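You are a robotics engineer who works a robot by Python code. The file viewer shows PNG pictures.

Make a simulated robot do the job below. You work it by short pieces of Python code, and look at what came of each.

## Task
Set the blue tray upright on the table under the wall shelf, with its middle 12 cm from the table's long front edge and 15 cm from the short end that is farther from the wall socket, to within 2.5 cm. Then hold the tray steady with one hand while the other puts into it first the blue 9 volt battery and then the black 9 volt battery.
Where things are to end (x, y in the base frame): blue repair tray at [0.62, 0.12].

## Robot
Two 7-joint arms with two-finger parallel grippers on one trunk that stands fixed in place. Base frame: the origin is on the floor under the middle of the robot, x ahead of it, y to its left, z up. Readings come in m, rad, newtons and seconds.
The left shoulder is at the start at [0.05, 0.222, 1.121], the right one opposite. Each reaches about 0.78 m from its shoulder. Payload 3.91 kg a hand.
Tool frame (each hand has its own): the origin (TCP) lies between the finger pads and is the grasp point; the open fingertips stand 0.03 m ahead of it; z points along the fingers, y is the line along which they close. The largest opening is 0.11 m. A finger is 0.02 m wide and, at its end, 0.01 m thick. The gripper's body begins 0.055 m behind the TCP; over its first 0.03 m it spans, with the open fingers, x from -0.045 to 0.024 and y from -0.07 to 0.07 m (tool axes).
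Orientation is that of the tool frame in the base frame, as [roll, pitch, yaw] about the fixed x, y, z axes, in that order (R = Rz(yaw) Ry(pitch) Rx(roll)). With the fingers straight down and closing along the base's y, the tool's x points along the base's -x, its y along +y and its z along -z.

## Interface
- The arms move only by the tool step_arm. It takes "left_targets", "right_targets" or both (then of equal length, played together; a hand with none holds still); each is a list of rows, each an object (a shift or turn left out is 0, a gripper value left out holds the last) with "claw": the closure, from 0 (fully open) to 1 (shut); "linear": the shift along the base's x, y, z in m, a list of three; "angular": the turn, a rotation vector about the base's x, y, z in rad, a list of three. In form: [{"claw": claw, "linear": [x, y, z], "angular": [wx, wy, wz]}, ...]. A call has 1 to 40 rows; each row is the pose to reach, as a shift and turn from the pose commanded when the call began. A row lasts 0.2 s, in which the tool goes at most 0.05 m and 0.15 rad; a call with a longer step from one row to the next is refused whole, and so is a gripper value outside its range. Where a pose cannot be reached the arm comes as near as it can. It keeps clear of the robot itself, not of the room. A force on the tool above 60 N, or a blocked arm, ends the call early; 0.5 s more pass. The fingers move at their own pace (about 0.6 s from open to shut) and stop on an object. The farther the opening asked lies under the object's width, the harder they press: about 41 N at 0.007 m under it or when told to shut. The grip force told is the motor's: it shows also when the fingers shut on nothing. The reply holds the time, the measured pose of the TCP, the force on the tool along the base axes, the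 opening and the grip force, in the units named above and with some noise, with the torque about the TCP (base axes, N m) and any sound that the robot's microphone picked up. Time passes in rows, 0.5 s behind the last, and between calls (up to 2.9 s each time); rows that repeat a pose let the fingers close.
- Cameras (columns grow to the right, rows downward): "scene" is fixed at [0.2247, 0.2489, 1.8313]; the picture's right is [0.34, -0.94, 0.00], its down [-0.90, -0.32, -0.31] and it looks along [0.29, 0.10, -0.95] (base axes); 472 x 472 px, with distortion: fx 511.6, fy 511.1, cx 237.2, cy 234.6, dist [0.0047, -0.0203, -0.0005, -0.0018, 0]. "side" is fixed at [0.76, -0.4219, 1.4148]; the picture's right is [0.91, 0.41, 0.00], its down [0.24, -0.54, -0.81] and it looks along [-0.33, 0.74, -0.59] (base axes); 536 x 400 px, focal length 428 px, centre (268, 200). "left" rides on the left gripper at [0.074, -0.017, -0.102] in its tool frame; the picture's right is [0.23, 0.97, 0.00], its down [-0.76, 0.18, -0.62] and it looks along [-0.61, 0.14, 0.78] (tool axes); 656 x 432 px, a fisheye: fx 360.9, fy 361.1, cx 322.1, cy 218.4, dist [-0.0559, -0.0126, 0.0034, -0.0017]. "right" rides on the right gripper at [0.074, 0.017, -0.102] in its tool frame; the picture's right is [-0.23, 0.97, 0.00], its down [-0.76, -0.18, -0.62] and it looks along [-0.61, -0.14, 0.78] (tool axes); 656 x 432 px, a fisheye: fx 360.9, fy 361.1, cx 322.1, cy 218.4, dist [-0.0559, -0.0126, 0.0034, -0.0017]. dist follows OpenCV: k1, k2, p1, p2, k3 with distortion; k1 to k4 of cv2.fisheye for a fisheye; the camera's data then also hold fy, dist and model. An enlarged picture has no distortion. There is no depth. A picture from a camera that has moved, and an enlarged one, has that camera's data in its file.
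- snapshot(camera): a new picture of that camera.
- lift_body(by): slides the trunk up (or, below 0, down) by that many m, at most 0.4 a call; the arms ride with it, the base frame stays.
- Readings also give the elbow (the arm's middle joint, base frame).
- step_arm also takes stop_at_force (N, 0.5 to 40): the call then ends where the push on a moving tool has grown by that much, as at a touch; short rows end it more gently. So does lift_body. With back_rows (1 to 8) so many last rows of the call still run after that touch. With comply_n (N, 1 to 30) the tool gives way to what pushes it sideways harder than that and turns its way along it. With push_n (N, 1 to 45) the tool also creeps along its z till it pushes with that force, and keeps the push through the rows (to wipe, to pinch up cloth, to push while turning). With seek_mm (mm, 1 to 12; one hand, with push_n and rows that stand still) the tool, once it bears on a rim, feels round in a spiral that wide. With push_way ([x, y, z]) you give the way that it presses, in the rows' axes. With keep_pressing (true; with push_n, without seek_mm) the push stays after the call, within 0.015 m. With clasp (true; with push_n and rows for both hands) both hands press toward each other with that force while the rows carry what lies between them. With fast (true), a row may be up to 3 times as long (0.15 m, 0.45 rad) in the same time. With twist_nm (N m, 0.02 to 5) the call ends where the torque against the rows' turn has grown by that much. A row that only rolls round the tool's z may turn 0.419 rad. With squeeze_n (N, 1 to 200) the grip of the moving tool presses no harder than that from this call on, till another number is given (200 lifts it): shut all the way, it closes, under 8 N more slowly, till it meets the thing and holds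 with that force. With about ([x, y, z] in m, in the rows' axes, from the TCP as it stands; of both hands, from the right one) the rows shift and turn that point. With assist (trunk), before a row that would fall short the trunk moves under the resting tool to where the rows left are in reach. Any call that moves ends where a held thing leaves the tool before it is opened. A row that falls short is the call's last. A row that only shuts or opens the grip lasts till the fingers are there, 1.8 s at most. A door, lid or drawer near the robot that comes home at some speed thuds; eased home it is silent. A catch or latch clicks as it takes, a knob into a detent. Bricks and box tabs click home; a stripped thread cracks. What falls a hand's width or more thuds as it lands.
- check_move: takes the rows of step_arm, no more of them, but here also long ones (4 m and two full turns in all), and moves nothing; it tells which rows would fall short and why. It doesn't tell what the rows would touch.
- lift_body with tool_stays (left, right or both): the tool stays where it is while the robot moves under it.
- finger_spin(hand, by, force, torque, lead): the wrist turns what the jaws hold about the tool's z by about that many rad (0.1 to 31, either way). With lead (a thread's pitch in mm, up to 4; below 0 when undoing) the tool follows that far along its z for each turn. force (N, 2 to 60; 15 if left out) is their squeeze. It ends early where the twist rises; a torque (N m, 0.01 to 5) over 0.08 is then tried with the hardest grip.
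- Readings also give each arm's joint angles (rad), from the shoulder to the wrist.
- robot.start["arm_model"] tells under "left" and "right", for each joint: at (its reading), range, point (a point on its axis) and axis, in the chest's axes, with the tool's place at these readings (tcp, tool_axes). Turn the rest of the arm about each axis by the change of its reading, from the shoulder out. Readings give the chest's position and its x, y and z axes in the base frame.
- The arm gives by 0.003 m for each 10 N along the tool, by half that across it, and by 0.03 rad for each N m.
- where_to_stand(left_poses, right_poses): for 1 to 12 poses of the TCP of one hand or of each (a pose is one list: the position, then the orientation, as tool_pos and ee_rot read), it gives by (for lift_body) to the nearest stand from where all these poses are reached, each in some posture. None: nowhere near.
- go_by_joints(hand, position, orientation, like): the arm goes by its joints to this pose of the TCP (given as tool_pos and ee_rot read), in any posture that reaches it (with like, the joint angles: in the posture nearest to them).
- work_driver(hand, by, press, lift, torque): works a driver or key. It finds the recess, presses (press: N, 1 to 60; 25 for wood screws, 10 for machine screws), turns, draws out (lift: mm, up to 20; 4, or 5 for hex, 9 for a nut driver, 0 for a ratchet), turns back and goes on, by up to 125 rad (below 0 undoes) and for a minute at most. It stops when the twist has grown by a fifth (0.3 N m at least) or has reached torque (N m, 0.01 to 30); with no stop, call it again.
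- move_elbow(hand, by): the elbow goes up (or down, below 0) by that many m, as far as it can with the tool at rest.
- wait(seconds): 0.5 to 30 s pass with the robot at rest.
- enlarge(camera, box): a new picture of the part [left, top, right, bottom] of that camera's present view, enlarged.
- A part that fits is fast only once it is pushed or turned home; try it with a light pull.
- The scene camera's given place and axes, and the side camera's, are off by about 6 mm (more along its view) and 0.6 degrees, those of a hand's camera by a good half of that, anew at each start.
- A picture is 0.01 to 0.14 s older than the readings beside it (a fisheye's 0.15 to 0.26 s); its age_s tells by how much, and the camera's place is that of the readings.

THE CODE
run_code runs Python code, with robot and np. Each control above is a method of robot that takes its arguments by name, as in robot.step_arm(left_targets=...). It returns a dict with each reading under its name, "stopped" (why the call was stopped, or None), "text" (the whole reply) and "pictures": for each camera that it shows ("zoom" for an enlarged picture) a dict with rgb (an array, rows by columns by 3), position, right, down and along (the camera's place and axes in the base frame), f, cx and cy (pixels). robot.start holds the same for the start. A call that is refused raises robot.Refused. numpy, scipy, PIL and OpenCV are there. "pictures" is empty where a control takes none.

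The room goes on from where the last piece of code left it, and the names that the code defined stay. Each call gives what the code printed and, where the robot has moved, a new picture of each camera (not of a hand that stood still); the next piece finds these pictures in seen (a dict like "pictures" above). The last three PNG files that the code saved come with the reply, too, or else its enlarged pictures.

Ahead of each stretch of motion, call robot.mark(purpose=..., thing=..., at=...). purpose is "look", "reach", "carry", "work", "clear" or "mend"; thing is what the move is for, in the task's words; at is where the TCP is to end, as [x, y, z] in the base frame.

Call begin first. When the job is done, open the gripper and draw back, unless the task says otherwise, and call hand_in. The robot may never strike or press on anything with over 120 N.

Request:
begin()

```text
The code runs in /workdir/runs/start0.
clock: 0.0
left_tool_pos: [0.3002, 0.4535, 1.1002]
left_ee_rot: [-3.14, 0.002, 3.141]
left_wrist_force: [-0.4, -0.6, 0.4]
left_moment: [0.0, 0.01, 0.01]
left_width: 0.1099
left_finger_force: 0.1
left_joint angles: [0.442, 1.936, -0.131, 1.866, 1.991, -1.778, 0.236]
left_elbow: [0.0261, 0.4984, 1.2252]
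right_tool_pos: [0.3384, 0.0426, 1.0976]
right_ee_rot: [-3.141, -0.001, 3.141]
right_wrist_force: [-0.2, 0.2, -0.2]
right_moment: [-0.03, 0.01, -0.01]
right_width: 0.1103
right_finger_force: 0.1
right_joint angles: [1.829, 0.099, -1.285, 1.655, -1.278, 1.85, -1.508]
right_elbow: [0.3379, -0.2367, 1.2034]
trunk travel left (down, up): [-0.363, 0.119]
chest position: [0.0005, 0.0011, 1.1206]
chest axes: [[1.0, 0.0, 0.0], [0.0, 1.0, 0.0], [0.0, 0.0, 1.0]]
at 0 s; pictures: scene, right, left, side
```

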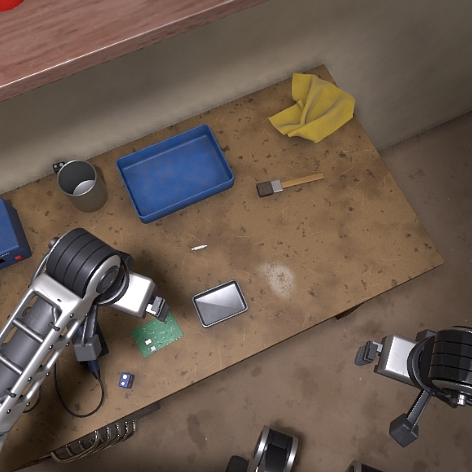

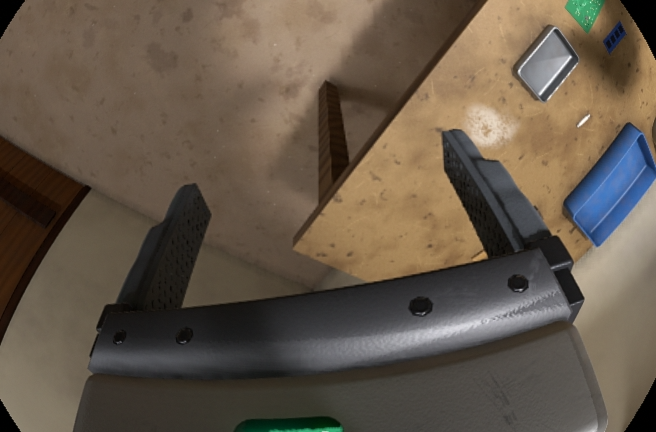

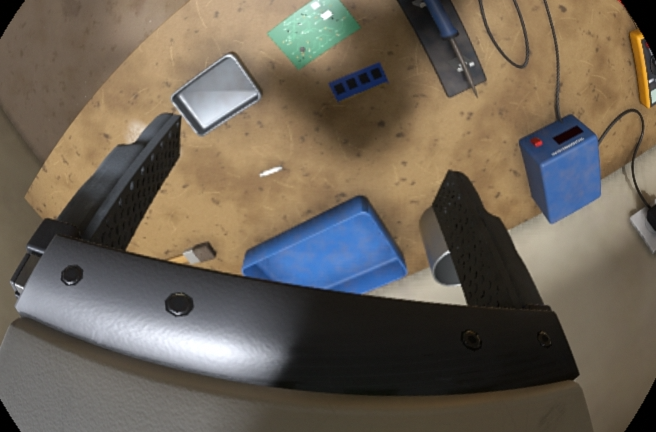

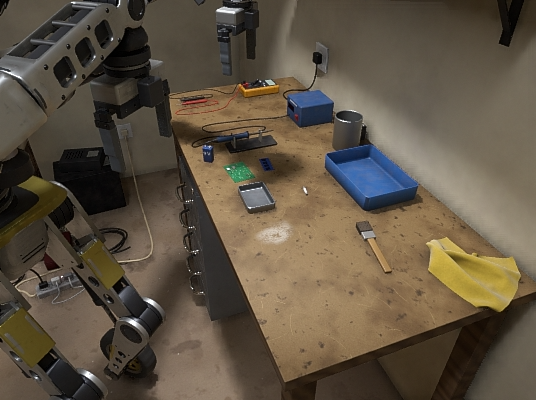

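```python
from PIL import Image
import cv2
S=robot.start
print(S.keys())
for k,p in S['pictures'].items():
    print(k,{a:(b if a!='rgb' else b.shape) for a,b in p.items()})
print(S['arm_model'])
def sv(p,n): Image.fromarray(p['rgb']).save(n)
z1=robot.enlarge(camera='scene',box=[40,110,250,260])['pictures']['zoom']
z2=robot.enlarge(camera='side',box=[300,90,440,220])['pictures']['zoom']
z3=robot.enlarge(camera='scene',box=[90,340,170,420])['pictures']['zoom']
print({a:(b if a!='rgb' else b.shape) for a,b in z1.items()})
```

```text
dict_keys(['stopped', 'text', 'clock', 'left_tool_pos', 'left_ee_rot', 'left_wrist_force', 'left_moment', 'left_width', 'left_finger_force', 'left_joint angles', 'left_elbow', 'right_tool_pos', 'right_ee_rot', 'right_wrist_force', 'right_moment', 'right_width', 'right_finger_force', 'right_joint angles', 'right_elbow', 'trunk travel left (down, up)', 'chest position', 'chest axes', 'pictures', 'arm_model'])
scene {'position': array([0.2247, 0.2489, 1.8313]), 'right': array([ 0.3404, -0.9403,  0.    ]), 'down': array([-0.8951, -0.324 , -0.3063]), 'along': array([ 0.288 ,  0.1043, -0.9519]), 'f': 511.6, 'cx': 237.2, 'cy': 234.6, 'fy': 511.1, 'dist': array([ 0.0047, -0.0203, -0.0005, -0.0018,  0.    ]), 'model': 'radial', 'age_s': 0.109, 'rgb': (472, 472, 3)}
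right {'position': array([0.2634, 0.0607, 1.1991]), 'right': array([0.2266, 0.974 , 0.    ]), 'down': array([ 0.7617, -0.1772,  0.6232]), 'along': array([ 0.607 , -0.1411, -0.7821]), 'f': 360.9, 'cx': 322.1, 'cy': 218.4, 'fy': 361.1, 'dist': array([-0.0559, -0.0126,  0.0034, -0.0017]), 'model': 'fisheye', 'age_s': 0.161, 'rgb': (432, 656, 3)}
left {'position': array([0.2284, 0.4364, 1.2036]), 'right': array([-2.283e-01,  9.736e-01, -1.000e-04]), 'down': array([0.761 , 0.1785, 0.6237]), 'along': array([ 0.6072,  0.1423, -0.7816]), 'f': 360.9, 'cx': 322.1, 'cy': 218.4, 'fy': 361.1, 'dist': array([-0.0559, -0.0126,  0.0034, -0.0017]), 'model': 'fisheye', 'age_s': 0.205, 'rgb': (432, 656, 3)}
side {'position': array([ 0.76  , -0.4219,  1.4148]), 'right': array([0.9125, 0.409 , 0.    ]), 'down': array([ 0.2412, -0.538 , -0.8077]), 'along': array([-0.3304,  0.7371, -0.5895]), 'f': 427.6, 'cx': 268.0, 'cy': 200.0, 'age_s': 0.09, 'rgb': (400, 536, 3)}
{'left': {'at': [0.44209, 1.93487, -0.13177, 1.86628, 1.9916, -1.77797, 0.23475], 'range': [[-1.15192, 2.96706], [-0.40143, 2.56563], [-2.56563, 2.56563], [0.03491, 2.51327], [-2.86234, 2.86234], [-2.00713, 2.00713], [-3.00197, 3.00197]], 'point': [[0.05, 0.1578, 0.0], [0.05, 0.2222, 0.0], [0.0364, 0.3057, 0.0287], [0.0236, 0.5013, 0.102], [0.114, 0.4985, 0.129], [0.3004, 0.4539, 0.1693], [0.3004, 0.4539, 0.1143]], 'axis': [[0.0, -1.0, 0.0], [0.9039, 0.0, 0.4278], [0.1523, -0.9345, -0.3219], [0.2776, 0.353, -0.8935], [-0.9518, 0.2273, -0.2059], [-0.2325, -0.9726, 0.0008], [-0.0001, 0.0008, 1.0]], 'slides': [False, False, False, False, False, False, False], 'tcp': [0.3004, 0.4538, -0.0207], 'tool_axes': [[-1.0, -0.0001, -0.0001], [-0.0001, 1.0, -0.0008], [0.0001, -0.0008, -1.0]]}, 'right': {'at': [1.82963, 0.09948, -1.28474, 1.6537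, -1.27706, 1.84935, -1.50849], 'range': [[-1.15192, 2.96706], [-0.40143, 2.56563], [-2.56563, 2.56563], [0.03491, 2.51327], [-2.86234, 2.86234], [-2.00713, 2.00713], [-3.00197, 3.00197]], 'point': [[0.05, -0.1578, 0.0], [0.05, -0.2222, 0.0], [0.1359, -0.2311, 0.0227], [0.3367, -0.2327, 0.0817], [0.3504, -0.1447, 0.1126], [0.3386, 0.0433, 0.1665], [0.3386, 0.0433, 0.1115]], 'axis': [[0.0, -1.0, 0.0], [0.2559, 0.0, -0.9667], [0.9619, -0.0993, 0.2546], [-0.2726, -0.2807, 0.9203], [-0.0599, 0.9596, 0.275], [-0.9981, -0.0623, 0.0], [0.0, 0.0, -1.0]], 'slides': [False, False, False, False, False, False, False], 'tcp': [0.3386, 0.0433, -0.0235], 'tool_axes': [[-1.0, 0.0, 0.0], [0.0, 1.0, 0.0], [0.0, 0.0, -1.0]]}}
{'position': array([0.2247, 0.2489, 1.8313]), 'right': array([ 0.3404, -0.9403,  0.    ]), 'down': array([-0.8951, -0.324 , -0.3063]), 'along': array([ 0.288 ,  0.1043, -0.9519]), 'f': 1152.0, 'cx': 442.9, 'cy': 347.6, 'age_s': 0.109, 'rgb': (472, 472, 3)}
at 0 s; pictures: 002_zoom.png, 003_zoom.png, 004_zoom.png
```

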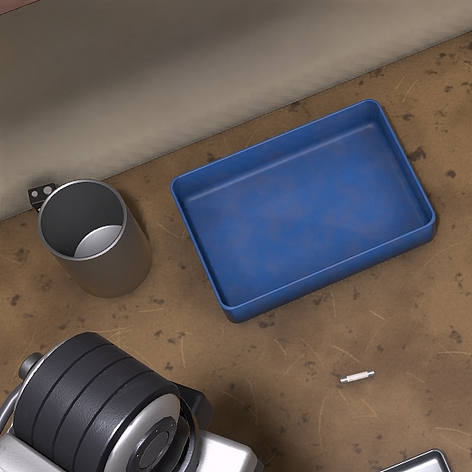

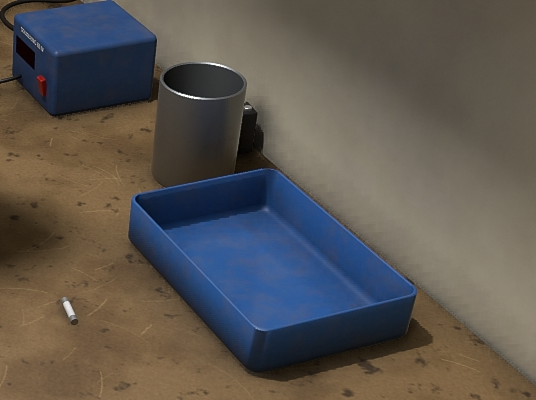

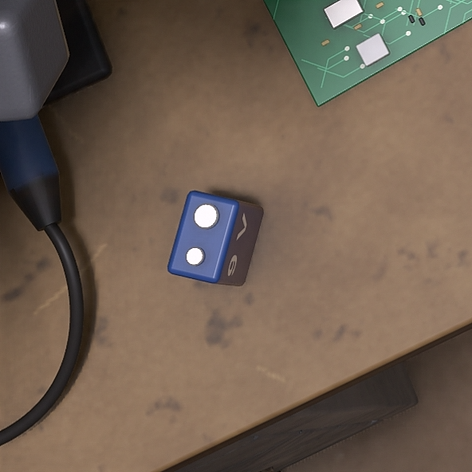

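```python
z4=robot.enlarge(camera='scene',box=[40,145,120,225])['pictures']['zoom']
z5=robot.enlarge(camera='side',box=[315,95,405,162])['pictures']['zoom']
z6=robot.enlarge(camera='side',box=[180,125,270,192])['pictures']['zoom']
```

```text
at 0 s; pictures: 005_zoom.png, 006_zoom.png, 007_zoom.png
```

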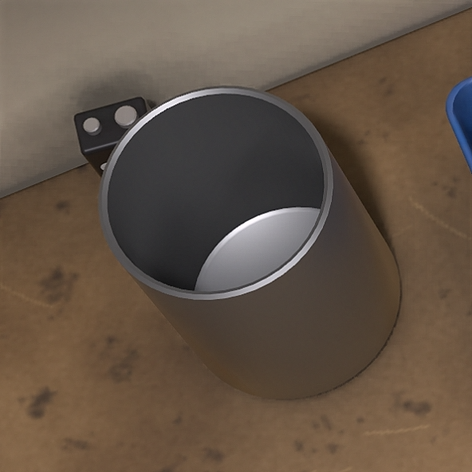

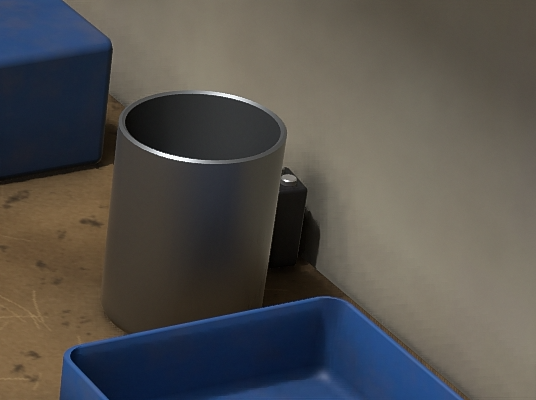

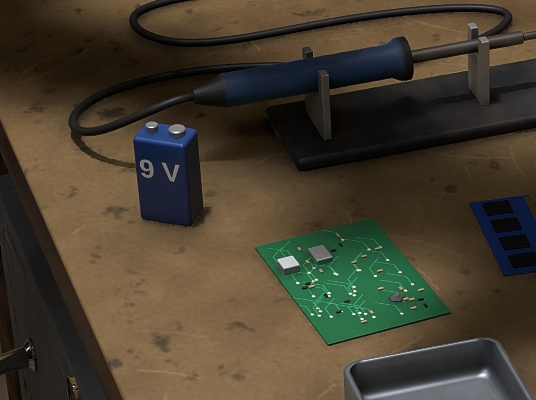

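```python
np.set_printoptions(precision=4,suppress=True)
def ray(p,u,v):
    f=p['f'];fy=p.get('fy',f)
    K=np.array([[f,0,p['cx']],[0,fy,p['cy']],[0,0,1]])
    pt=np.array([[[u,v]]],float)
    m=p.get('model')
    if m=='fisheye': x,y=cv2.fisheye.undistortPoints(pt,K,np.array(p['dist'],float))[0,0]
    elif m=='radial': x,y=cv2.undistortPoints(pt,K,np.array(p['dist'],float))[0,0]
    else: x,y=(u-p['cx'])/f,(v-p['cy'])/fy
    d=x*np.array(p['right'])+y*np.array(p['down'])+np.array(p['along'])
    return np.array(p['position']),d/np.linalg.norm(d)
def proj(p,P):
    P=np.atleast_2d(np.array(P,float))-p['position']
    c=np.stack([P@p['right'],P@p['down'],P@p['along']],1)
    f=p['f'];fy=p.get('fy',f)
    K=np.array([[f,0,p['cx']],[0,fy,p['cy']],[0,0,1]])
    m=p.get('model')
    if m=='fisheye': return cv2.fisheye.projectPoints(c[None],np.zeros(3),np.zeros(3),K,np.array(p['dist'],float))[0][0]
    return cv2.projectPoints(c,np.zeros(3),np.zeros(3),K,np.array(p['dist'],float) if m else None)[0][:,0]
def tri(*obs):
    A=np.zeros((3,3));b=np.zeros(3);rs=[ray(*o) for o in obs]
    for o,d in rs:
        M=np.eye(3)-np.outer(d,d);A+=M;b+=M@o
    P=np.linalg.solve(A,b)
    return P,[round(float(np.linalg.norm(np.cross(P-o,d))),4) for o,d in rs]
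def onz(p,u,v,z):
    o,d=ray(p,u,v);return o+d*(z-o[2])/d[2]
sc=S['pictures']['scene'];sd=S['pictures']['side'];L0=S['pictures']['left'];R0=S['pictures']['right']
print('table corner',tri((sc,443,263),(sd,285,383)),tri((sc,443,263),(sd,285,383),(R0,294,248)))
print('fuse',tri((z1,357,377),(z2,70,311)),tri((z1,357,377),(z2,70,311),(L0,271,172),(R0,584,121)))
print('blue big term',tri((z3,206,215),(z6,177,128)))
print('blue small term',tri((z3,194,256),(z6,152,125)))
print('black big term',tri((z4,125,116),(z5,289,178)))
print('tray rim')
for a,b in [((173,181),(274,168)),((376,99),(417,289)),((436,222),(257,331)),((227,309),(131,195))]:
    print(tri((z1,*a),(z2,*b)))
print('cup top',tri((z4,217,193),(z5,202,127)))
```

```text
table corner (array([ 0.631 , -0.0681,  0.7823]), [0.0001, 0.0001]) (array([ 0.6312, -0.0691,  0.785 ]), [0.002, 0.0004, 0.0018])
fuse (array([0.4836, 0.4283, 0.7942]), [0.0002, 0.0002]) (array([0.4858, 0.4254, 0.7914]), [0.0038, 0.0044, 0.0013, 0.0082])
blue big term (array([0.1906, 0.4589, 0.8409]), [0.0009, 0.0009])
blue small term (array([0.1779, 0.4576, 0.8402]), [0.0008, 0.0008])
black big term (array([0.5436, 0.7616, 0.8412]), [0.0002, 0.0002])
tray rim
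(array([0.5939, 0.6551, 0.8387]), [0.0001, 0.0001])
(array([0.741 , 0.505 , 0.8398]), [0.0001, 0.0001])
(array([0.6399, 0.4061, 0.8349]), [0.0009, 0.0009])
(array([0.4918, 0.5555, 0.8392]), [0.0008, 0.0008])
cup top (array([0.5118, 0.6933, 0.8921]), [0.0003, 0.0003])
at 0 s; pictures: none, as the robot has not moved
```

```python
from PIL import ImageDraw
def ortho(p,z,x0,x1,y0,y1,res,grid=0.1):
    xs=np.arange(x1,x0,-res);ys=np.arange(y1,y0,-res)
    X,Y=np.meshgrid(xs,ys,indexing='ij')
    uv=proj(p,np.stack([X.ravel(),Y.ravel(),np.full(X.size,z)],1)).reshape(*X.shape,2).astype(np.float32)
    im=Image.fromarray(cv2.remap(p['rgb'],uv[...,0],uv[...,1],cv2.INTER_CUBIC))
    d=ImageDraw.Draw(im)
    for x in np.arange(np.ceil(x0/grid)*grid,x1,grid):
        r=(x1-x)/res;d.line([(0,r),(im.width,r)],fill=(255,255,255));d.text((2,r),'x%.2f'%x,fill=(255,255,0))
    for y in np.arange(np.ceil(y0/grid)*grid,y1,grid):
        c=(y1-y)/res;d.line([(c,0),(c,im.height)],fill=(255,255,255));d.text((c+2,2),'y%.2f'%y,fill=(255,255,0))
    return im
ZT=0.791
ortho(sc,ZT,0.0,1.05,-0.15,0.95,0.00125).save('o1.png')
ortho(sd,ZT,-0.3,1.05,-0.15,1.35,0.0016).save('o2.png')
z7=robot.enlarge(camera='scene',box=[262,130,472,340])['pictures']['zoom'];sv(z7,'z7.png')
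for uv in [(443,263),(324,65),(45,437),(0,195),(160,383)]: print(onz(sc,*uv,ZT))
for uv in [(285,383),(536,284),(294,77),(170,95),(175,135)]: print(onz(sd,*uv,ZT))
```

```text
[ 0.6277 -0.0654  0.791 ]
[1.0112 0.3125 0.791 ]
[0.0366 0.5674 0.791 ]
[0.4485 0.8811 0.791 ]
[0.2016 0.4007 0.791 ]
[ 0.6327 -0.073   0.791 ]
[1.0009 0.3183 0.791 ]
[0.1587 1.1792 0.791 ]
[-0.1949  0.8148  0.791 ]
[0.0041 0.5537 0.791 ]
at 0 s; pictures: o1.png, o2.png, z7.png
```

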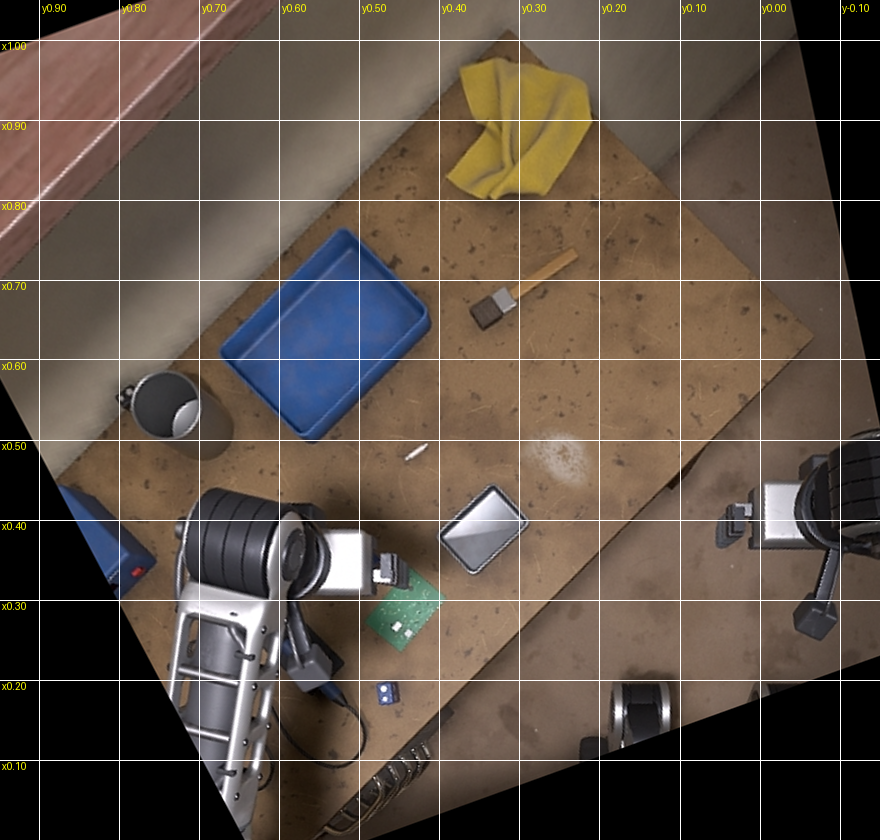

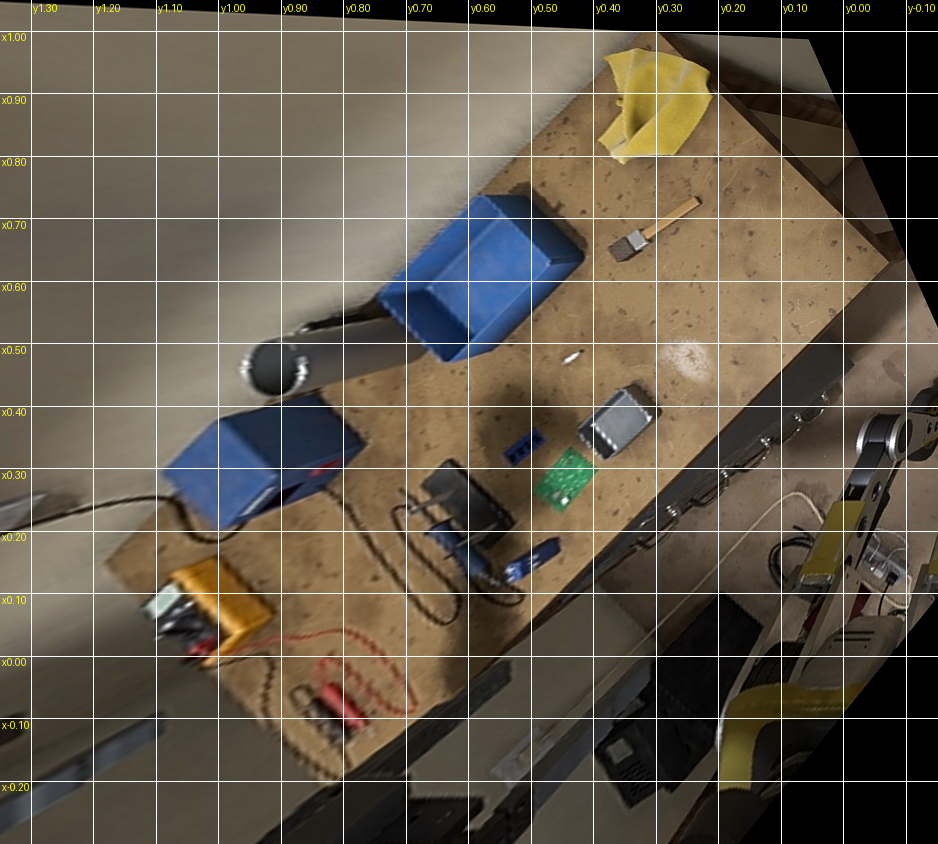

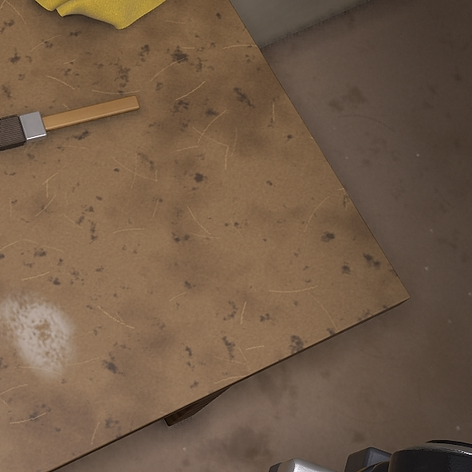

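```python
from scipy.spatial.transform import Rotation as Rot
za=robot.enlarge(camera='side',box=[40,40,220,175])['pictures']['zoom']
zb=robot.enlarge(camera='scene',box=[345,320,472,447])['pictures']['zoom']
zc=robot.enlarge(camera='side',box=[0,180,293,400])['pictures']['zoom']
def Rtool(az,tilt):
    # az: heading (deg) in which the fingers lean; tilt from straight down (deg)
    R0_=np.diag([-1.,1,-1])
    return (Rot.from_euler('z',az,degrees=True)*Rot.from_euler('y',-tilt,degrees=True)).as_matrix()@R0_
def pose(p,R): return list(map(float,p))+list(map(float,Rot.from_matrix(R).as_euler('xyz')))
print(Rtool(45,50))
P={'tray':pose([0.566,0.48,0.835],Rtool(-45.5,20)),'trayput':pose([0.568,0.069,0.835],Rtool(-46,20)),
'blue':pose([0.184,0.458,0.835],Rtool(6,0)),'blueput':pose([0.62,0.12,0.84],Rtool(-46,0)),
'cup':pose([0.512,0.693,0.87],Rtool(45,45)),'black':pose([0.529,0.755,0.836],Rtool(45,50)),'black55':pose([0.528,0.754,0.835],Rtool(45,55)),'blackput':pose([0.57,0.17,0.84],Rtool(-30,50))}
for k,v in P.items(): print(k,robot.where_to_stand(left_poses=[v])['text'])
print(robot.where_to_stand(right_poses=[pose([0.68,0.03,0.835],Rtool(44,45))])['text'])
print('knee',tri((sc,275,450),(sd,147,308)))
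```

```text
[[-0.4545 -0.7071  0.5417]
 [-0.4545  0.7071  0.5417]
 [-0.766   0.     -0.6428]]
tray by: None
trayput by: -0.1
blue by: 0.0
blueput by: None
cup by: -0.1
black by: None
black55 by: None
blackput by: 0.0
by: None
knee (array([0.1515, 0.1285, 0.5085]), [0.007, 0.007])
at 0 s; pictures: scene, side, 009_zoom.png, 010_zoom.png, 011_zoom.png
```

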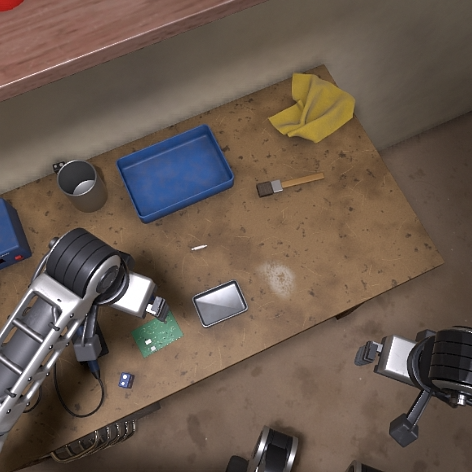

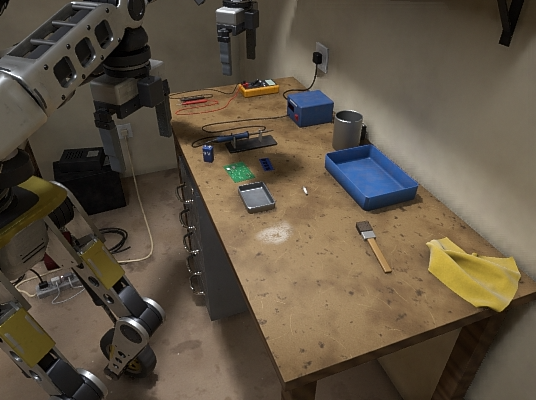

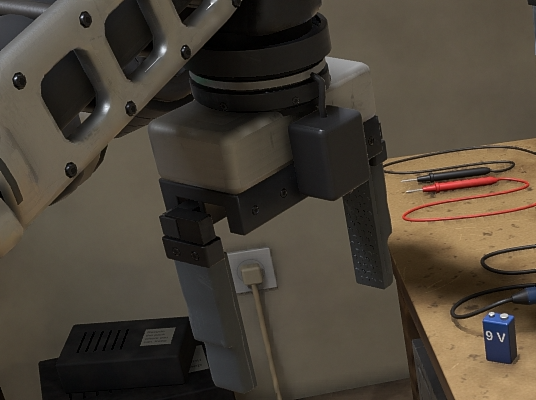

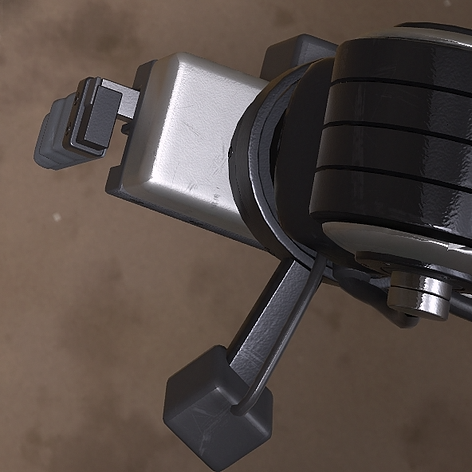

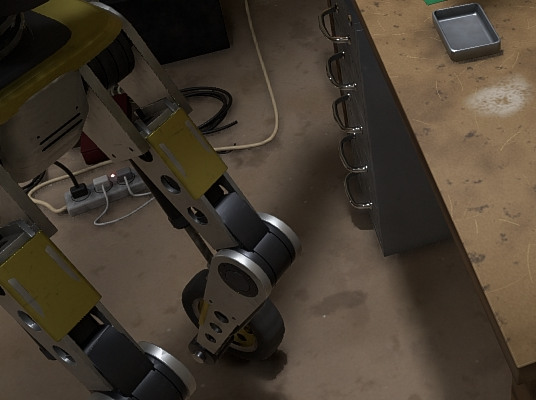

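```python
from scipy.optimize import least_squares
AM=S['arm_model']
def fk(hand,q,chest=np.array([0,0,1.1206])):
    m=AM[hand];R=np.eye(3);t=np.zeros(3);pts=[]
    for i in range(7):
        p=np.array(m['point'][i]);a=np.array(m['axis'][i]);a=a/np.linalg.norm(a)
        pts.append(R@p+t+chest)
        Ri=Rot.from_rotvec(a*(q[i]-m['at'][i])).as_matrix()
        t=t+R@(p-Ri@p);R=R@Ri
    return R@np.array(m['tcp'])+t+chest,R@np.array(m['tool_axes']).T,np.array(pts)
def wd(hand,p,R,by):
    sh=np.array([0.05,0.2222 if hand=='left' else -0.2222,1.1206+by])
    return np.linalg.norm(np.array(p)-0.19*R[:,2]-sh)
def probe(hand,p,R,name=''):
    t=robot.where_to_stand(**{hand+'_poses':[pose(p,R)]})['text']
    print(name,t,[round(wd(hand,p,R,b),3) for b in (0,-.1,-.15,-.2)])
for t in (55,60,65,70,80): probe('left',[0.527,0.753,0.835],Rtool(47,t),'black %d'%t)
for t in (20,30,40): probe('left',[0.566,0.48,0.835],Rtool(-45.5,t),'tray %d'%t)
for t in (5,10,15,20,30): probe('left',[0.62,0.12,0.84],Rtool(-10,t),'blueput %d'%t)
for t in (45,50,55,60): probe('right',[0.68,0.03,0.835],Rtool(44,t),'hold %d'%t)
# reach limit by check_move
for dx in (0.24,0.26,0.28,0.29,0.30):
    r=robot.check_move(left_targets=[{'linear':[dx,0,-0.17]}])
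    print(dx,round(wd('left',[0.3+dx,0.4535,0.93],Rtool(0,0),0),3),r['text'])
```

```text
black 55 by: None [np.float64(0.585), np.float64(0.563), np.float64(0.559), np.float64(0.559)]
black 60 by: -0.2 [np.float64(0.581), np.float64(0.557), np.float64(0.551), np.float64(0.549)]
black 65 by: -0.2 [np.float64(0.579), np.float64(0.552), np.float64(0.544), np.float64(0.542)]
black 70 by: -0.2 [np.float64(0.579), np.float64(0.549), np.float64(0.54), np.float64(0.536)]
black 80 by: -0.2 [np.float64(0.584), np.float64(0.548), np.float64(0.536), np.float64(0.529)]
tray 20 by: None [np.float64(0.57), np.float64(0.56), np.float64(0.562), np.float64(0.568)]
tray 30 by: -0.1 [np.float64(0.568), np.float64(0.555), np.float64(0.556), np.float64(0.561)]
tray 40 by: -0.1 [np.float64(0.569), np.float64(0.553), np.float64(0.552), np.float64(0.555)]
blueput 5 by: None [np.float64(0.57), np.float64(0.563), np.float64(0.566), np.float64(0.573)]
blueput 10 by: -0.1 [np.float64(0.554), np.float64(0.546), np.float64(0.549), np.float64(0.556)]
blueput 15 by: -0.1 [np.float64(0.539), np.float64(0.53), np.float64(0.533), np.float64(0.54)]
blueput 20 by: -0.1 [np.float64(0.524), np.float64(0.514), np.float64(0.516), np.float64(0.523)]
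blueput 30 by: -0.1 [np.float64(0.498), np.float64(0.484), np.float64(0.485), np.float64(0.491)]
hold 45 by: None [np.float64(0.577), np.float64(0.559), np.float64(0.557), np.float64(0.559)]
hold 50 by: -0.1 [np.float64(0.571), np.float64(0.55), np.float64(0.547), np.float64(0.548)]
hold 55 by: -0.2 [np.float64(0.566), np.float64(0.543), np.float64(0.538), np.float64(0.538)]
hold 60 by: -0.2 [np.float64(0.563), np.float64(0.538), np.float64(0.531), np.float64(0.53)]
0.24 0.542 every row is in reach
0.26 0.56 left hand would fall short: row 1 (row 1: joint 1, 2 at its end (1 is at the shoulder); short by 0.004 m and 0.0 rad; another posture of the arm reaches the last pose; with assist the robot looks for a place from which the rows are in reach)
0.28 0.578 left hand would fall short: row 1 (row 1: joint 1, 2 at its end (1 is at the shoulder); short by 0.023 m and 0.0 rad; another posture of the arm reaches the last pose; with assist the robot looks for a place from which the rows are in reach)
0.29 0.587 left hand would fall short: row 1 (row 1: joint 1, 2 at its end (1 is at the shoulder); short by 0.033 m and 0.0 rad; another posture of the arm reaches the last pose; with assist the robot looks for a place from which the rows are in reach)
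0.3 0.597 left hand would fall short: row 1 (row 1: joint 1, 2 at its end (1 is at the shoulder); short by 0.043 m and 0.0 rad; no clear posture reaches the last pose from here; it does with the tool turned by [0.367, -0.367, 0.0] rad about the base axes; with assist the robot looks for a place from which the rows are in reach)
at 0 s; pictures: scene, side
```

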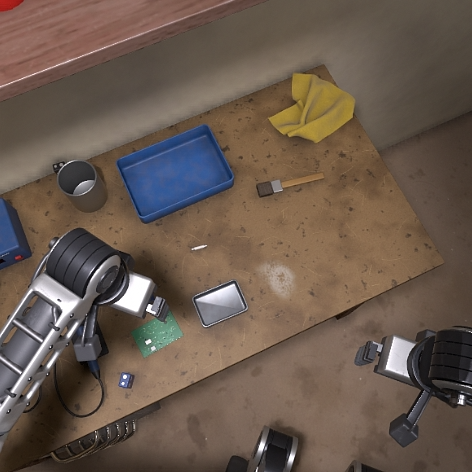

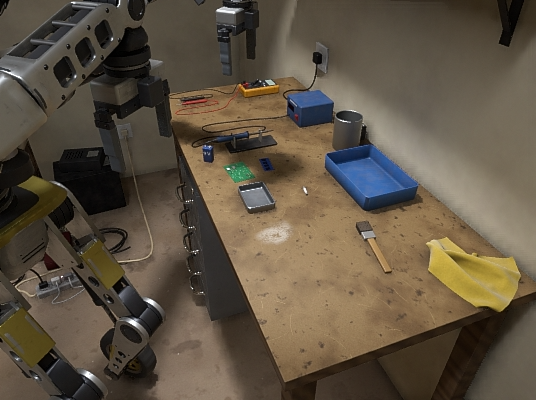

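```python
q=np.array(AM['left']['at'])
for j4 in (0.035,0.2,0.3,0.4,0.5,0.6,0.7,0.8,1.0,1.5,2.0,2.3,2.5):
    q[3]=j4;p,R,pts=fk('left',q);print(j4,np.linalg.norm(pts[5]-pts[1]))
for h in ('left','right'):
    p,R,pts=fk(h,np.zeros(7));print(p,R,pts)
```

```text
0.035 0.5863557566675061
0.2 0.5868061480447588
0.3 0.5851359984599946
0.4 0.5820037056047171
0.5 0.5774171049537673
0.6 0.5713876702053428
0.7 0.5639304848805695
0.8 0.5550642050142238
1.0 0.5331965631168284
1.5 0.45583771050889105
2.0 0.35015895812388004
2.3 0.27584004385244626
2.5 0.22276139722687294
[0.0498 0.2221 0.3449] [[-1.     -0.0002 -0.0001]
 [-0.0002  1.     -0.    ]
 [ 0.0001 -0.     -1.    ]] [[0.05   0.1578 1.1206]
 [0.05   0.2222 1.1206]
 [0.05   0.2221 1.0313]
 [0.0699 0.2221 0.8229]
 [0.0499 0.2222 0.7307]
 [0.0498 0.2221 0.5349]
 [0.0498 0.2221 0.4799]]
[ 0.0499 -0.2223  0.3449] [[-1.     -0.      0.    ]
 [-0.      1.     -0.0001]
 [-0.     -0.0001 -1.    ]] [[ 0.05   -0.1578  1.1206]
 [ 0.05   -0.2222  1.1206]
 [ 0.05   -0.2222  1.0313]
 [ 0.0699 -0.2222  0.823 ]
 [ 0.0499 -0.2222  0.7308]
 [ 0.0499 -0.2223  0.5349]
 [ 0.0499 -0.2223  0.4799]]
at 0 s; pictures: none, as the robot has not moved
```

```python
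for uv in [(75,114),(142,97),(82,150)]: print(onz(z4,*uv,0.838))
for uv in [(91,125),(125,116)]: print(onz(z4,*uv,0.841))
for uv in [(189,190),(241,200),(217,284),(166,272)]: print(onz(z3,*uv,0.838))
l1=robot.enlarge(camera='left',box=[150,0,430,184])['pictures']['zoom']
l2=robot.enlarge(camera='left',box=[220,150,500,334])['pictures']['zoom']
r1=robot.enlarge(camera='right',box=[436,0,656,145])['pictures']['zoom']
```

```text
[0.5394 0.7807 0.838 ]
[0.5538 0.7609 0.838 ]
[0.5274 0.772  0.838 ]
[0.5365 0.7718 0.841 ]
[0.5439 0.7618 0.841 ]
[0.1964 0.4682 0.838 ]
[0.1993 0.4514 0.838 ]
[0.1731 0.4483 0.838 ]
[0.171  0.4649 0.838 ]
at 0 s; pictures: 045_zoom.png, 046_zoom.png, 047_zoom.png
```

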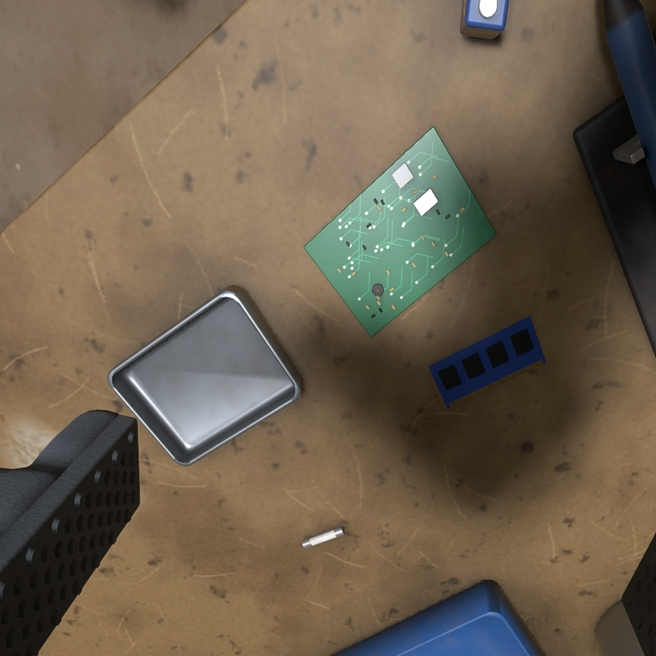

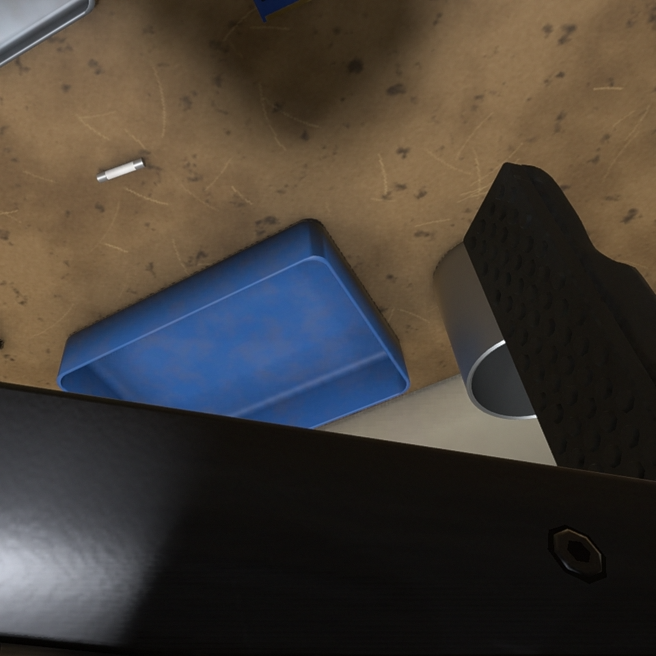

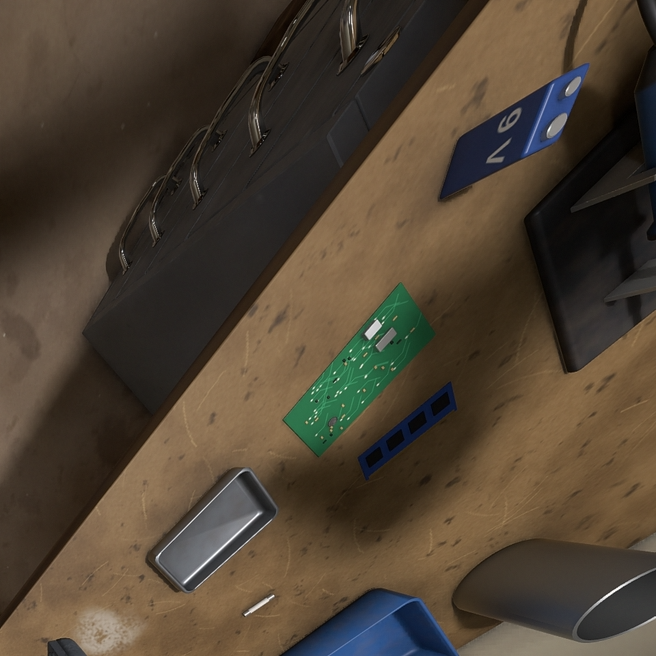

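```python
def zoom(cam,box):
    p=robot.enlarge(camera=cam,box=[int(b) for b in box])['pictures']['zoom'];p['cam']=cam;return p
for p,c in [(sc,'scene'),(z1,'scene'),(z3,'scene'),(z4,'scene'),(z7,'scene'),(zb,'scene'),(sd,'side'),(z2,'side'),(z5,'side'),(z6,'side'),(za,'side'),(L0,'left'),(l1,'left'),(l2,'left'),(R0,'right'),(r1,'right')]: p['cam']=c
s1=zoom('scene',[100,190,330,420]);s2=zoom('scene',[170,60,400,290]);d1=zoom('side',[180,120,400,285]);d2=zoom('side',[230,180,525,400]);r2=zoom('right',[280,60,600,270])
GX=np.arange(0.1,1.0,0.001);GY=np.arange(-0.08,0.9,0.001)
XX,YY=np.meshgrid(GX,GY,indexing='ij')
def rect(p,z):
    uv=proj(p,np.stack([XX.ravel(),YY.ravel(),np.full(XX.size,z)],1)).reshape(*XX.shape,2).astype(np.float32)
    im=cv2.remap(p['rgb'],uv[...,0],uv[...,1],cv2.INTER_LINEAR).astype(np.float32)
    r,g,b=[cv2.GaussianBlur(im[...,i],(0,0),1.5) for i in range(3)]
    ok=(r>g*1.08)&(g>b*1.12)&(r>40)
    uu=(XX-.629)*-.683+(YY+.067)*.73;vv=(XX-.629)*.73+(YY+.067)*.683
    ok&=(uu>.015)&(vv>.015)&(vv<.5)
    gr=np.log(im.mean(2)+5);hp=cv2.GaussianBlur(gr,(0,0),1.2)-cv2.GaussianBlur(gr,(0,0),5)
    return hp,cv2.erode(ok.astype(np.uint8),np.ones((9,9),np.uint8))
def match(pa,pb,z=0.791,h=20,s=16,step=30,thr=0.75):
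    (A,ma),(B,mb)=rect(pa,z),rect(pb,z);out=[]
    for i in range(h+s,len(GX)-h-s,step):
        for j in range(h+s,len(GY)-h-s,step):
            if not ma[i-h:i+h+1,j-h:j+h+1].all() or not mb[i-h:i+h+1,j-h:j+h+1].all(): continue
            c=cv2.matchTemplate(B[i-h-s:i+h+s+1,j-h-s:j+h+s+1],A[i-h:i+h+1,j-h:j+h+1],cv2.TM_CCOEFF_NORMED)
            a,b=np.unravel_index(c.argmax(),c.shape)
            if c[a,b]<thr or min(a,b)==0 or max(a,b)==2*s: continue
            da=0.5*(c[a-1,b]-c[a+1,b])/(c[a-1,b]-2*c[a,b]+c[a+1,b]);db=0.5*(c[a,b-1]-c[a,b+1])/(c[a,b-1]-2*c[a,b]+c[a,b+1])
            Pa=[GX[i],GY[j],z];Pb=[GX[i]+(a-s+da)*.001,GY[j]+(b-s+db)*.001,z]
            out.append([(pa,*proj(pa,Pa)[0]),(pb,*proj(pb,Pb)[0])])
    return out
PL=[]
for a,b in [(s1,l1),(z1,l2),(z1,l1),(s1,r1),(z7,r2),(s1,d1),(z7,d2),(s2,d2),(z1,z2),(l1,d1),(r2,d2),(l1,r1),(l2,z2)]:
    m=match(a,b);PL+=m
    if m: print(a['cam'],b['cam'],len(m),np.median([onz(*o[1],.791)-onz(*o[0],.791) for o in m],0))
sv(s1,'s1.png')
```

```text
scene left 28 [-0.0006 -0.0023 -0.    ]
scene left 16 [-0.0008 -0.0023 -0.    ]
scene left 19 [-0.0006 -0.0023 -0.    ]
scene right 2 [ 0.0011 -0.0138 -0.    ]
scene right 27 [-0.0021 -0.0071 -0.    ]
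scene side 45 [-0.0015 -0.0011 -0.    ]
scene side 74 [-0.0008 -0.002  -0.    ]
scene side 102 [-0.001  -0.0017 -0.    ]
scene side 13 [-0.0018 -0.0004 -0.    ]
left side 33 [-0.0014  0.0021  0.    ]
right side 35 [0.0016 0.0062 0.    ]
left right 4 [ 0.0004 -0.0142  0.    ]
left side 18 [-0.0017  0.0031  0.    ]
at 0 s; pictures: s1.png
```

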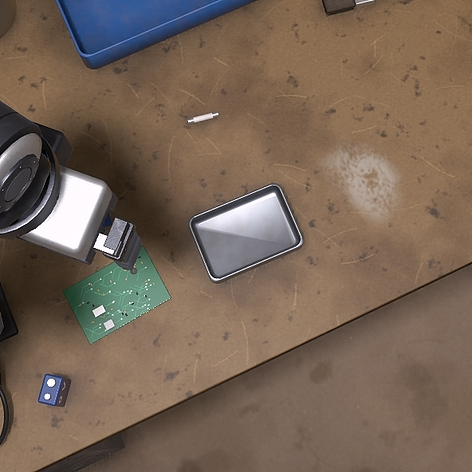

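```python
from scipy.sparse import lil_matrix
CAMS=['scene','side','left','right']
COR={c:np.zeros(6) for c in CAMS}
def corr(p,x=None):
    x=COR[p['cam']] if x is None else x
    A=np.stack([p['right'],p['down'],p['along']],1)
    A2=A@Rot.from_rotvec(x[:3]).as_matrix()
    q=dict(p);q['position']=np.array(p['position'])+A@x[3:];q['right'],q['down'],q['along']=A2.T
    return q
FREE=[[(z1,357,377),(z2,70,311),(l1,323,538),(r1,258,605)],
[(z3,206,215),(z6,177,128),(l1,489,7),(r1,557,125)],
[(z3,194,256),(z6,152,125),(r1,573,86)],
[(z4,125,116),(z5,289,178)],[(z4,217,193),(z5,202,127)]]
def pack(groups):
    rows=[]
    for gi,g in enumerate(groups):
        for p,u,v in g:
            o,d=ray(p,u,v);A=np.stack([p['right'],p['down'],p['along']],1)
            rows.append((gi,CAMS.index(p['cam']),o,A,np.linalg.solve(A,d),p.get('view',0)))
    return [np.array(a) for a in zip(*rows)]
def BA(PL,FREE,zprior=(0.79,0.02),KNOWN=None):
    global ZT,VC
    dp=pack(PL);df=pack(FREE)
    views=sorted(set((c,v) for d in (dp,df) for c,v in zip(d[1],d[5]) if c>=2))
    def rays(d,x):
        X=x[:24].reshape(4,6)[d[1]].copy()
        for k,(c,v) in enumerate(views): X[(d[1]==c)&(d[5]==v)]+=x[25+6*k:31+6*k]
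        return d[2]+np.einsum('nij,nj->ni',d[3],X[:,3:]),np.einsum('nij,nj->ni',d[3],Rot.from_rotvec(X[:,:3]).apply(d[4]))
    sig=np.array([[.006]*3+[.004,.004,.007]]*2+[[.0035]*3+[.002,.002,.004]]*2).ravel()
    def res(x):
        z=x[24];o,d=rays(dp,x);t=(z-o[:,2])/d[:,2];P=o+d*t[:,None]
        r1_=(P[0::2]-P[1::2])[:,:2].ravel()/0.0007
        o,d=rays(df,x);r2_=[]
        for g in range(len(FREE)):
            k=df[0]==g;M=np.eye(3)-d[k][:,:,None]*d[k][:,None,:]
            Pp=np.linalg.solve(M.sum(0),np.einsum('nij,nj->i',M,o[k]));r2_.append(np.einsum('nij,nj->ni',M,Pp-o[k]).ravel()/0.0007)
        return np.concatenate([r1_,*r2_,x[:24]/sig,[(z-zprior[0])/zprior[1]],x[25:]/np.tile([.0015]*3+[.0008]*3,len(views))])
    s=least_squares(res,np.r_[np.zeros(24),0.79,np.zeros(6*len(views))],loss='soft_l1',f_scale=3,x_scale=0.003)
    for i,c in enumerate(CAMS): COR[c]=s.x[6*i:6*i+6];print(c,COR[c])
    VC={(CAMS[c],v):s.x[25+6*k:31+6*k] for k,(c,v) in enumerate(views)}
    ZT=s.x[24];cov=np.linalg.inv(s.jac.T@s.jac);print('ZT',ZT,cov[24,24]**.5,'rms',np.sqrt(np.mean(s.fun[:2*len(PL)]**2))*.0007)
BA(PL,FREE)
def cc(p): return corr(p,COR[p['cam']]+VC.get((p['cam'],p.get('view',0)),0))
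def T(*obs): return tri(*[(cc(p),u,v) for p,u,v in obs])
def O(p,u,v,z): return onz(cc(p),u,v,z)
for g in FREE: print(T(*g))
for a,b in [((173,181),(274,168)),((376,99),(417,289)),((436,222),(257,331)),((227,309),(131,195))]:
    print(T((z1,*a),(z2,*b)))
print('corner',O(z7,410,297,ZT),'front',O(z7,48,471,ZT),O(s1,0,471,ZT),O(s1,471,262,ZT),'side',O(z7,230,0,ZT))
print('back edge',O(z4,0,197,ZT),O(z4,471,7,ZT),O(z1,471,31,ZT),O(z5,316,268,ZT),O(z5,464,399,ZT),O(z2,535,383,ZT))
```

```text
scene [-0.0023  0.0016 -0.0021  0.0015  0.0014  0.0165]
side [-0.0058  0.0009 -0.0003 -0.0019 -0.006   0.0172]
left [ 0.0019  0.0002  0.0009 -0.0042 -0.0003  0.0044]
right [ 0.0043  0.0051  0.0035  0.0023  0.0005 -0.0082]
ZT 0.7941661039395772 0.003458719611765632 rms 0.0015385401031973737
(array([0.482 , 0.4228, 0.7971]), [0.0009, 0.0007, 0.0006, 0.0006])
(array([0.1943, 0.4536, 0.8408]), [0.0006, 0.0001, 0.0005, 0.0])
(array([0.182 , 0.4518, 0.8407]), [0.0005, 0.0003, 0.0003])
(array([0.5406, 0.7507, 0.8404]), [0.0005, 0.0005])
(array([0.5094, 0.6835, 0.8908]), [0.0004, 0.0004])
(array([0.59  , 0.6458, 0.8388]), [0.0006, 0.0006])
(array([0.7341, 0.4983, 0.8413]), [0.0006, 0.0006])
(array([0.635 , 0.4011, 0.8369]), [0.0001, 0.0001])
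(array([0.4899, 0.5479, 0.8397]), [0.0, 0.0])
corner [ 0.6261 -0.065   0.7942] front [0.3625 0.1982 0.7942] [0.1045 0.4751 0.7942] [0.4353 0.1249 0.7942] side [0.8656 0.1737 0.7942]
back edge [0.5096 0.803  0.7942] [0.64   0.672  0.7942] [0.8641 0.4471 0.7942] [0.5607 0.7525 0.7942] [0.653  0.6559 0.7942] [0.8332 0.4814 0.7942]
at 0 s; pictures: none, as the robot has not moved
```

```python
for n in ['L0','l1','l2','R0','r1','r2']:
    p=globals()[n];print(n,p['position'],p['right'],p['along'],p['f'],p['cx'],p['cy'])
from collections import defaultdict
def report(PL):
    D=defaultdict(list)
    for g in PL: D[(g[0][0]['cam'],g[1][0]['cam'],id(g[0][0])%9999,id(g[1][0])%9999)].append((O(*g[0],ZT)-O(*g[1],ZT))[:2])
    for k,v in D.items(): print(k,len(v),np.median(v,0)*1000,np.std(v,0)*1000,np.abs(v).max()*1000)
report(PL)
```

```text
L0 [0.2284 0.4364 1.2036] [-0.2283  0.9736 -0.0001] [ 0.6072  0.1423 -0.7816] 360.9 322.1 218.4
l1 [0.2284 0.4364 1.2036] [-0.2283  0.9736 -0.0001] [ 0.6072  0.1423 -0.7816] 649.1 416.0 622.9
l2 [0.2284 0.4364 1.2036] [-0.2283  0.9736 -0.0001] [ 0.6072  0.1423 -0.7816] 745.7 227.4 268.4
R0 [0.2634 0.0607 1.1991] [0.2266 0.974  0.    ] [ 0.607  -0.1411 -0.7821] 360.9 322.1 218.4
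r1 [0.2634 0.0607 1.1991] [0.2266 0.974  0.    ] [ 0.607  -0.1411 -0.7821] 340.0 -73.4 729.1
r2 [0.2634 0.0607 1.1991] [0.2266 0.974  0.    ] [ 0.607  -0.1411 -0.7821] 497.4 63.2 448.2
('scene', 'left', 4780, 8620) 28 [-0.0098  0.072 ] [0.0806 0.1057] 0.2897203739744558
('scene', 'left', 2183, 2269) 16 [ 0.0187 -0.0261] [0.0682 0.0615] 0.1685401453130897
('scene', 'left', 2183, 8620) 19 [ 0.0301 -0.0132] [0.0619 0.0858] 0.19409447145735115
('scene', 'right', 4780, 2781) 2 [0.2252 0.1262] [0.1426 0.0974] 0.36788105894586254
('scene', 'right', 3540, 5484) 27 [-0.0044 -0.0894] [0.1482 0.1957] 0.4344029772185565
('scene', 'side', 4780, 9244) 45 [-0.0674  0.1926] [0.1048 0.1227] 0.3668474659415111
('scene', 'side', 3540, 6426) 74 [ 0.003  -0.0179] [1.6182 2.5883] 16.168061383985965
('scene', 'side', 8892, 6426) 102 [-0.0247  0.0458] [2.4842 2.4365] 16.33841550920756
('scene', 'side', 2183, 2247) 13 [-0.0897  0.1156] [0.0884 0.1174] 0.3144132739061334
('left', 'side', 8620, 9244) 33 [0.0143 0.0525] [0.1148 0.1478] 0.5838997594772577
('right', 'side', 5484, 6426) 35 [ 0.0248 -0.0096] [0.1797 0.2711] 1.1625216712077835
('left', 'right', 8620, 2781) 4 [ 0.0676 -0.0551] [0.2153 0.173 ] 0.35177385387030746
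('left', 'side', 2269, 2247) 18 [-0.0809  0.0631] [0.1027 0.1443] 0.26346502478147293
at 0 s; pictures: none, as the robot has not moved
```

```python
PL=[g for g in PL if np.linalg.norm(O(*g[0],ZT)-O(*g[1],ZT))<0.001]
BA(PL,FREE)
def ik(hand,p,R,q0,chest,w=0.01,elbz=None):
    rg=np.array(AM[hand]['range']);q0=np.clip(q0,rg[:,0]+1e-3,rg[:,1]-1e-3)
    def f(q):
        a,B,pts=fk(hand,q,chest)
        r=[a-p,0.3*Rot.from_matrix(B@R.T).as_rotvec(),w*0.1*(q-q0)]
        if elbz is not None: r.append([0.1*(pts[3][2]-elbz)])
        return np.concatenate(r)
    s=least_squares(f,q0,bounds=(rg[:,0],rg[:,1]))
    return s.x,np.linalg.norm(s.fun[:6])
CH=np.array([0,0,0.9706])
keys=[('traypre',[0.55,0.48,0.90],Rtool(-45.5,30)),('tray',[0.563,0.475,0.84],Rtool(-45.5,30)),('trayput',[0.568,0.069,0.84],Rtool(-45.5,30)),
('bluepre',[0.188,0.453,0.93],Rtool(7,0)),('blue',[0.188,0.453,0.84],Rtool(7,0)),('blue20',[0.188,0.453,0.84],Rtool(7,20)),('blue97',[0.188,0.453,0.84],Rtool(97,0)),('blueput',[0.60,0.14,0.84],Rtool(0,15)),
('cup',[0.51,0.685,0.87],Rtool(45,45)),('black',[0.525,0.745,0.838],Rtool(40,60)),('blackput',[0.57,0.17,0.84],Rtool(-45,60))]
q=np.array([1.6,0.8,-1.5,0.9,1.6,-1.5,0.5])
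for n,p,R in keys:
    q,e=ik('left',np.array(p),R,q,CH,elbz=1.0);print(n,q,round(e,4),fk('left',q,CH)[2][3],round(wd('left',p,R,-.15),3))
q=np.array(S['right_joint angles'])
for n,p,R in [('hold',[0.67,0.03,0.84],Rtool(44.5,45))]:
    q,e=ik('right',np.array(p),R,q,CH,elbz=1.0);print(n,q,round(e,4),fk('right',q,CH)[2][3],round(wd('right',p,R,-.15),3))
# shelf
o,d=ray(cc(sd),503,45);n=np.array([0.712,0.702,0]);W=np.array([0.64,0.672,0]);print('bracket foot',o+d*((W-o)@n)/(d@n))
for z in (1.3,1.4,1.5): print(z,[(O(sc,*uv,z)-W)@n for uv in [(0,99),(265,0)]])
```

```text
scene [ 0.0005  0.001  -0.0015  0.0007  0.0005  0.0035]
side [-0.0064  0.002  -0.0006  0.0015 -0.0003  0.0004]
left [ 0.001   0.0015  0.0015 -0.0001 -0.0004  0.0049]
right [ 0.0037  0.0051  0.004  -0.0002  0.0004 -0.0076]
ZT 0.784637420823981 0.003085079328670665 rms 0.00013715768149325137
traypre [ 1.7341  1.0498 -1.471   0.85    1.9067 -1.5103 -0.9627] 0.0 [0.2129 0.4705 0.9994] 0.55
tray [ 1.7678  1.0292 -1.8167  0.8452  2.1455 -1.3021 -1.0494] 0.0 [0.2177 0.4672 0.9991] 0.551
trayput [ 1.6872  0.5353 -1.6322  1.4739  1.5896 -1.061   0.1625] 0.0 [0.3146 0.3569 1.0003] 0.461
bluepre [ 1.4364  2.0528 -0.9013  2.1754  1.9589 -1.976   0.3466] 0.0 [-0.0713  0.4932  0.9995] 0.308
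blue [ 1.4173  2.1641 -1.2428  2.302   1.769  -1.6615  0.2832] 0.0 [-0.098   0.4796  1.    ] 0.275
blue20 [ 1.4583  2.4458 -1.3157  2.4381  1.7197 -1.2763  0.1362] 0.0 [-0.1641  0.4279  0.9999] 0.24
blue97 [ 1.4158  2.1644 -1.2421  2.302   1.7693 -1.6606  1.8536] 0.0 [-0.098   0.4795  1.0002] 0.275
blueput [ 1.6749  0.4135 -1.5686  1.1713  1.461  -1.4586  0.7638] 0.0 [0.3291 0.3235 0.9998] 0.51
cup [ 1.9658  1.3151 -1.9896  1.1075  1.1912 -0.938   0.7157] 0.0 [0.1389 0.5056 0.9989] 0.519
black [ 1.9704  1.2479 -2.3918  0.8981  1.2885 -0.3508  0.7586] 0.0 [0.1546 0.5001 0.9989] 0.545
blackput [ 1.7721  0.9735 -1.956   1.7311  1.8249 -0.2966 -0.1972] 0.0 [0.2306 0.4579 0.9998] 0.41
hold [ 1.6419  0.1805 -1.7086  1.0136 -1.5604  0.7069 -3.002 ] 0.0185 [ 0.3458 -0.2562  0.9889] 0.547
bracket foot [0.8285 0.4808 1.1788]
1.3 [np.float64(-0.1683009492238353), np.float64(-0.16777501607361442)]
1.4 [np.float64(-0.24865458848124256), np.float64(-0.24822829330494975)]
1.5 [np.float64(-0.3290082277386498), np.float64(-0.3286815705362853)]
at 0 s; pictures: none, as the robot has not moved
```

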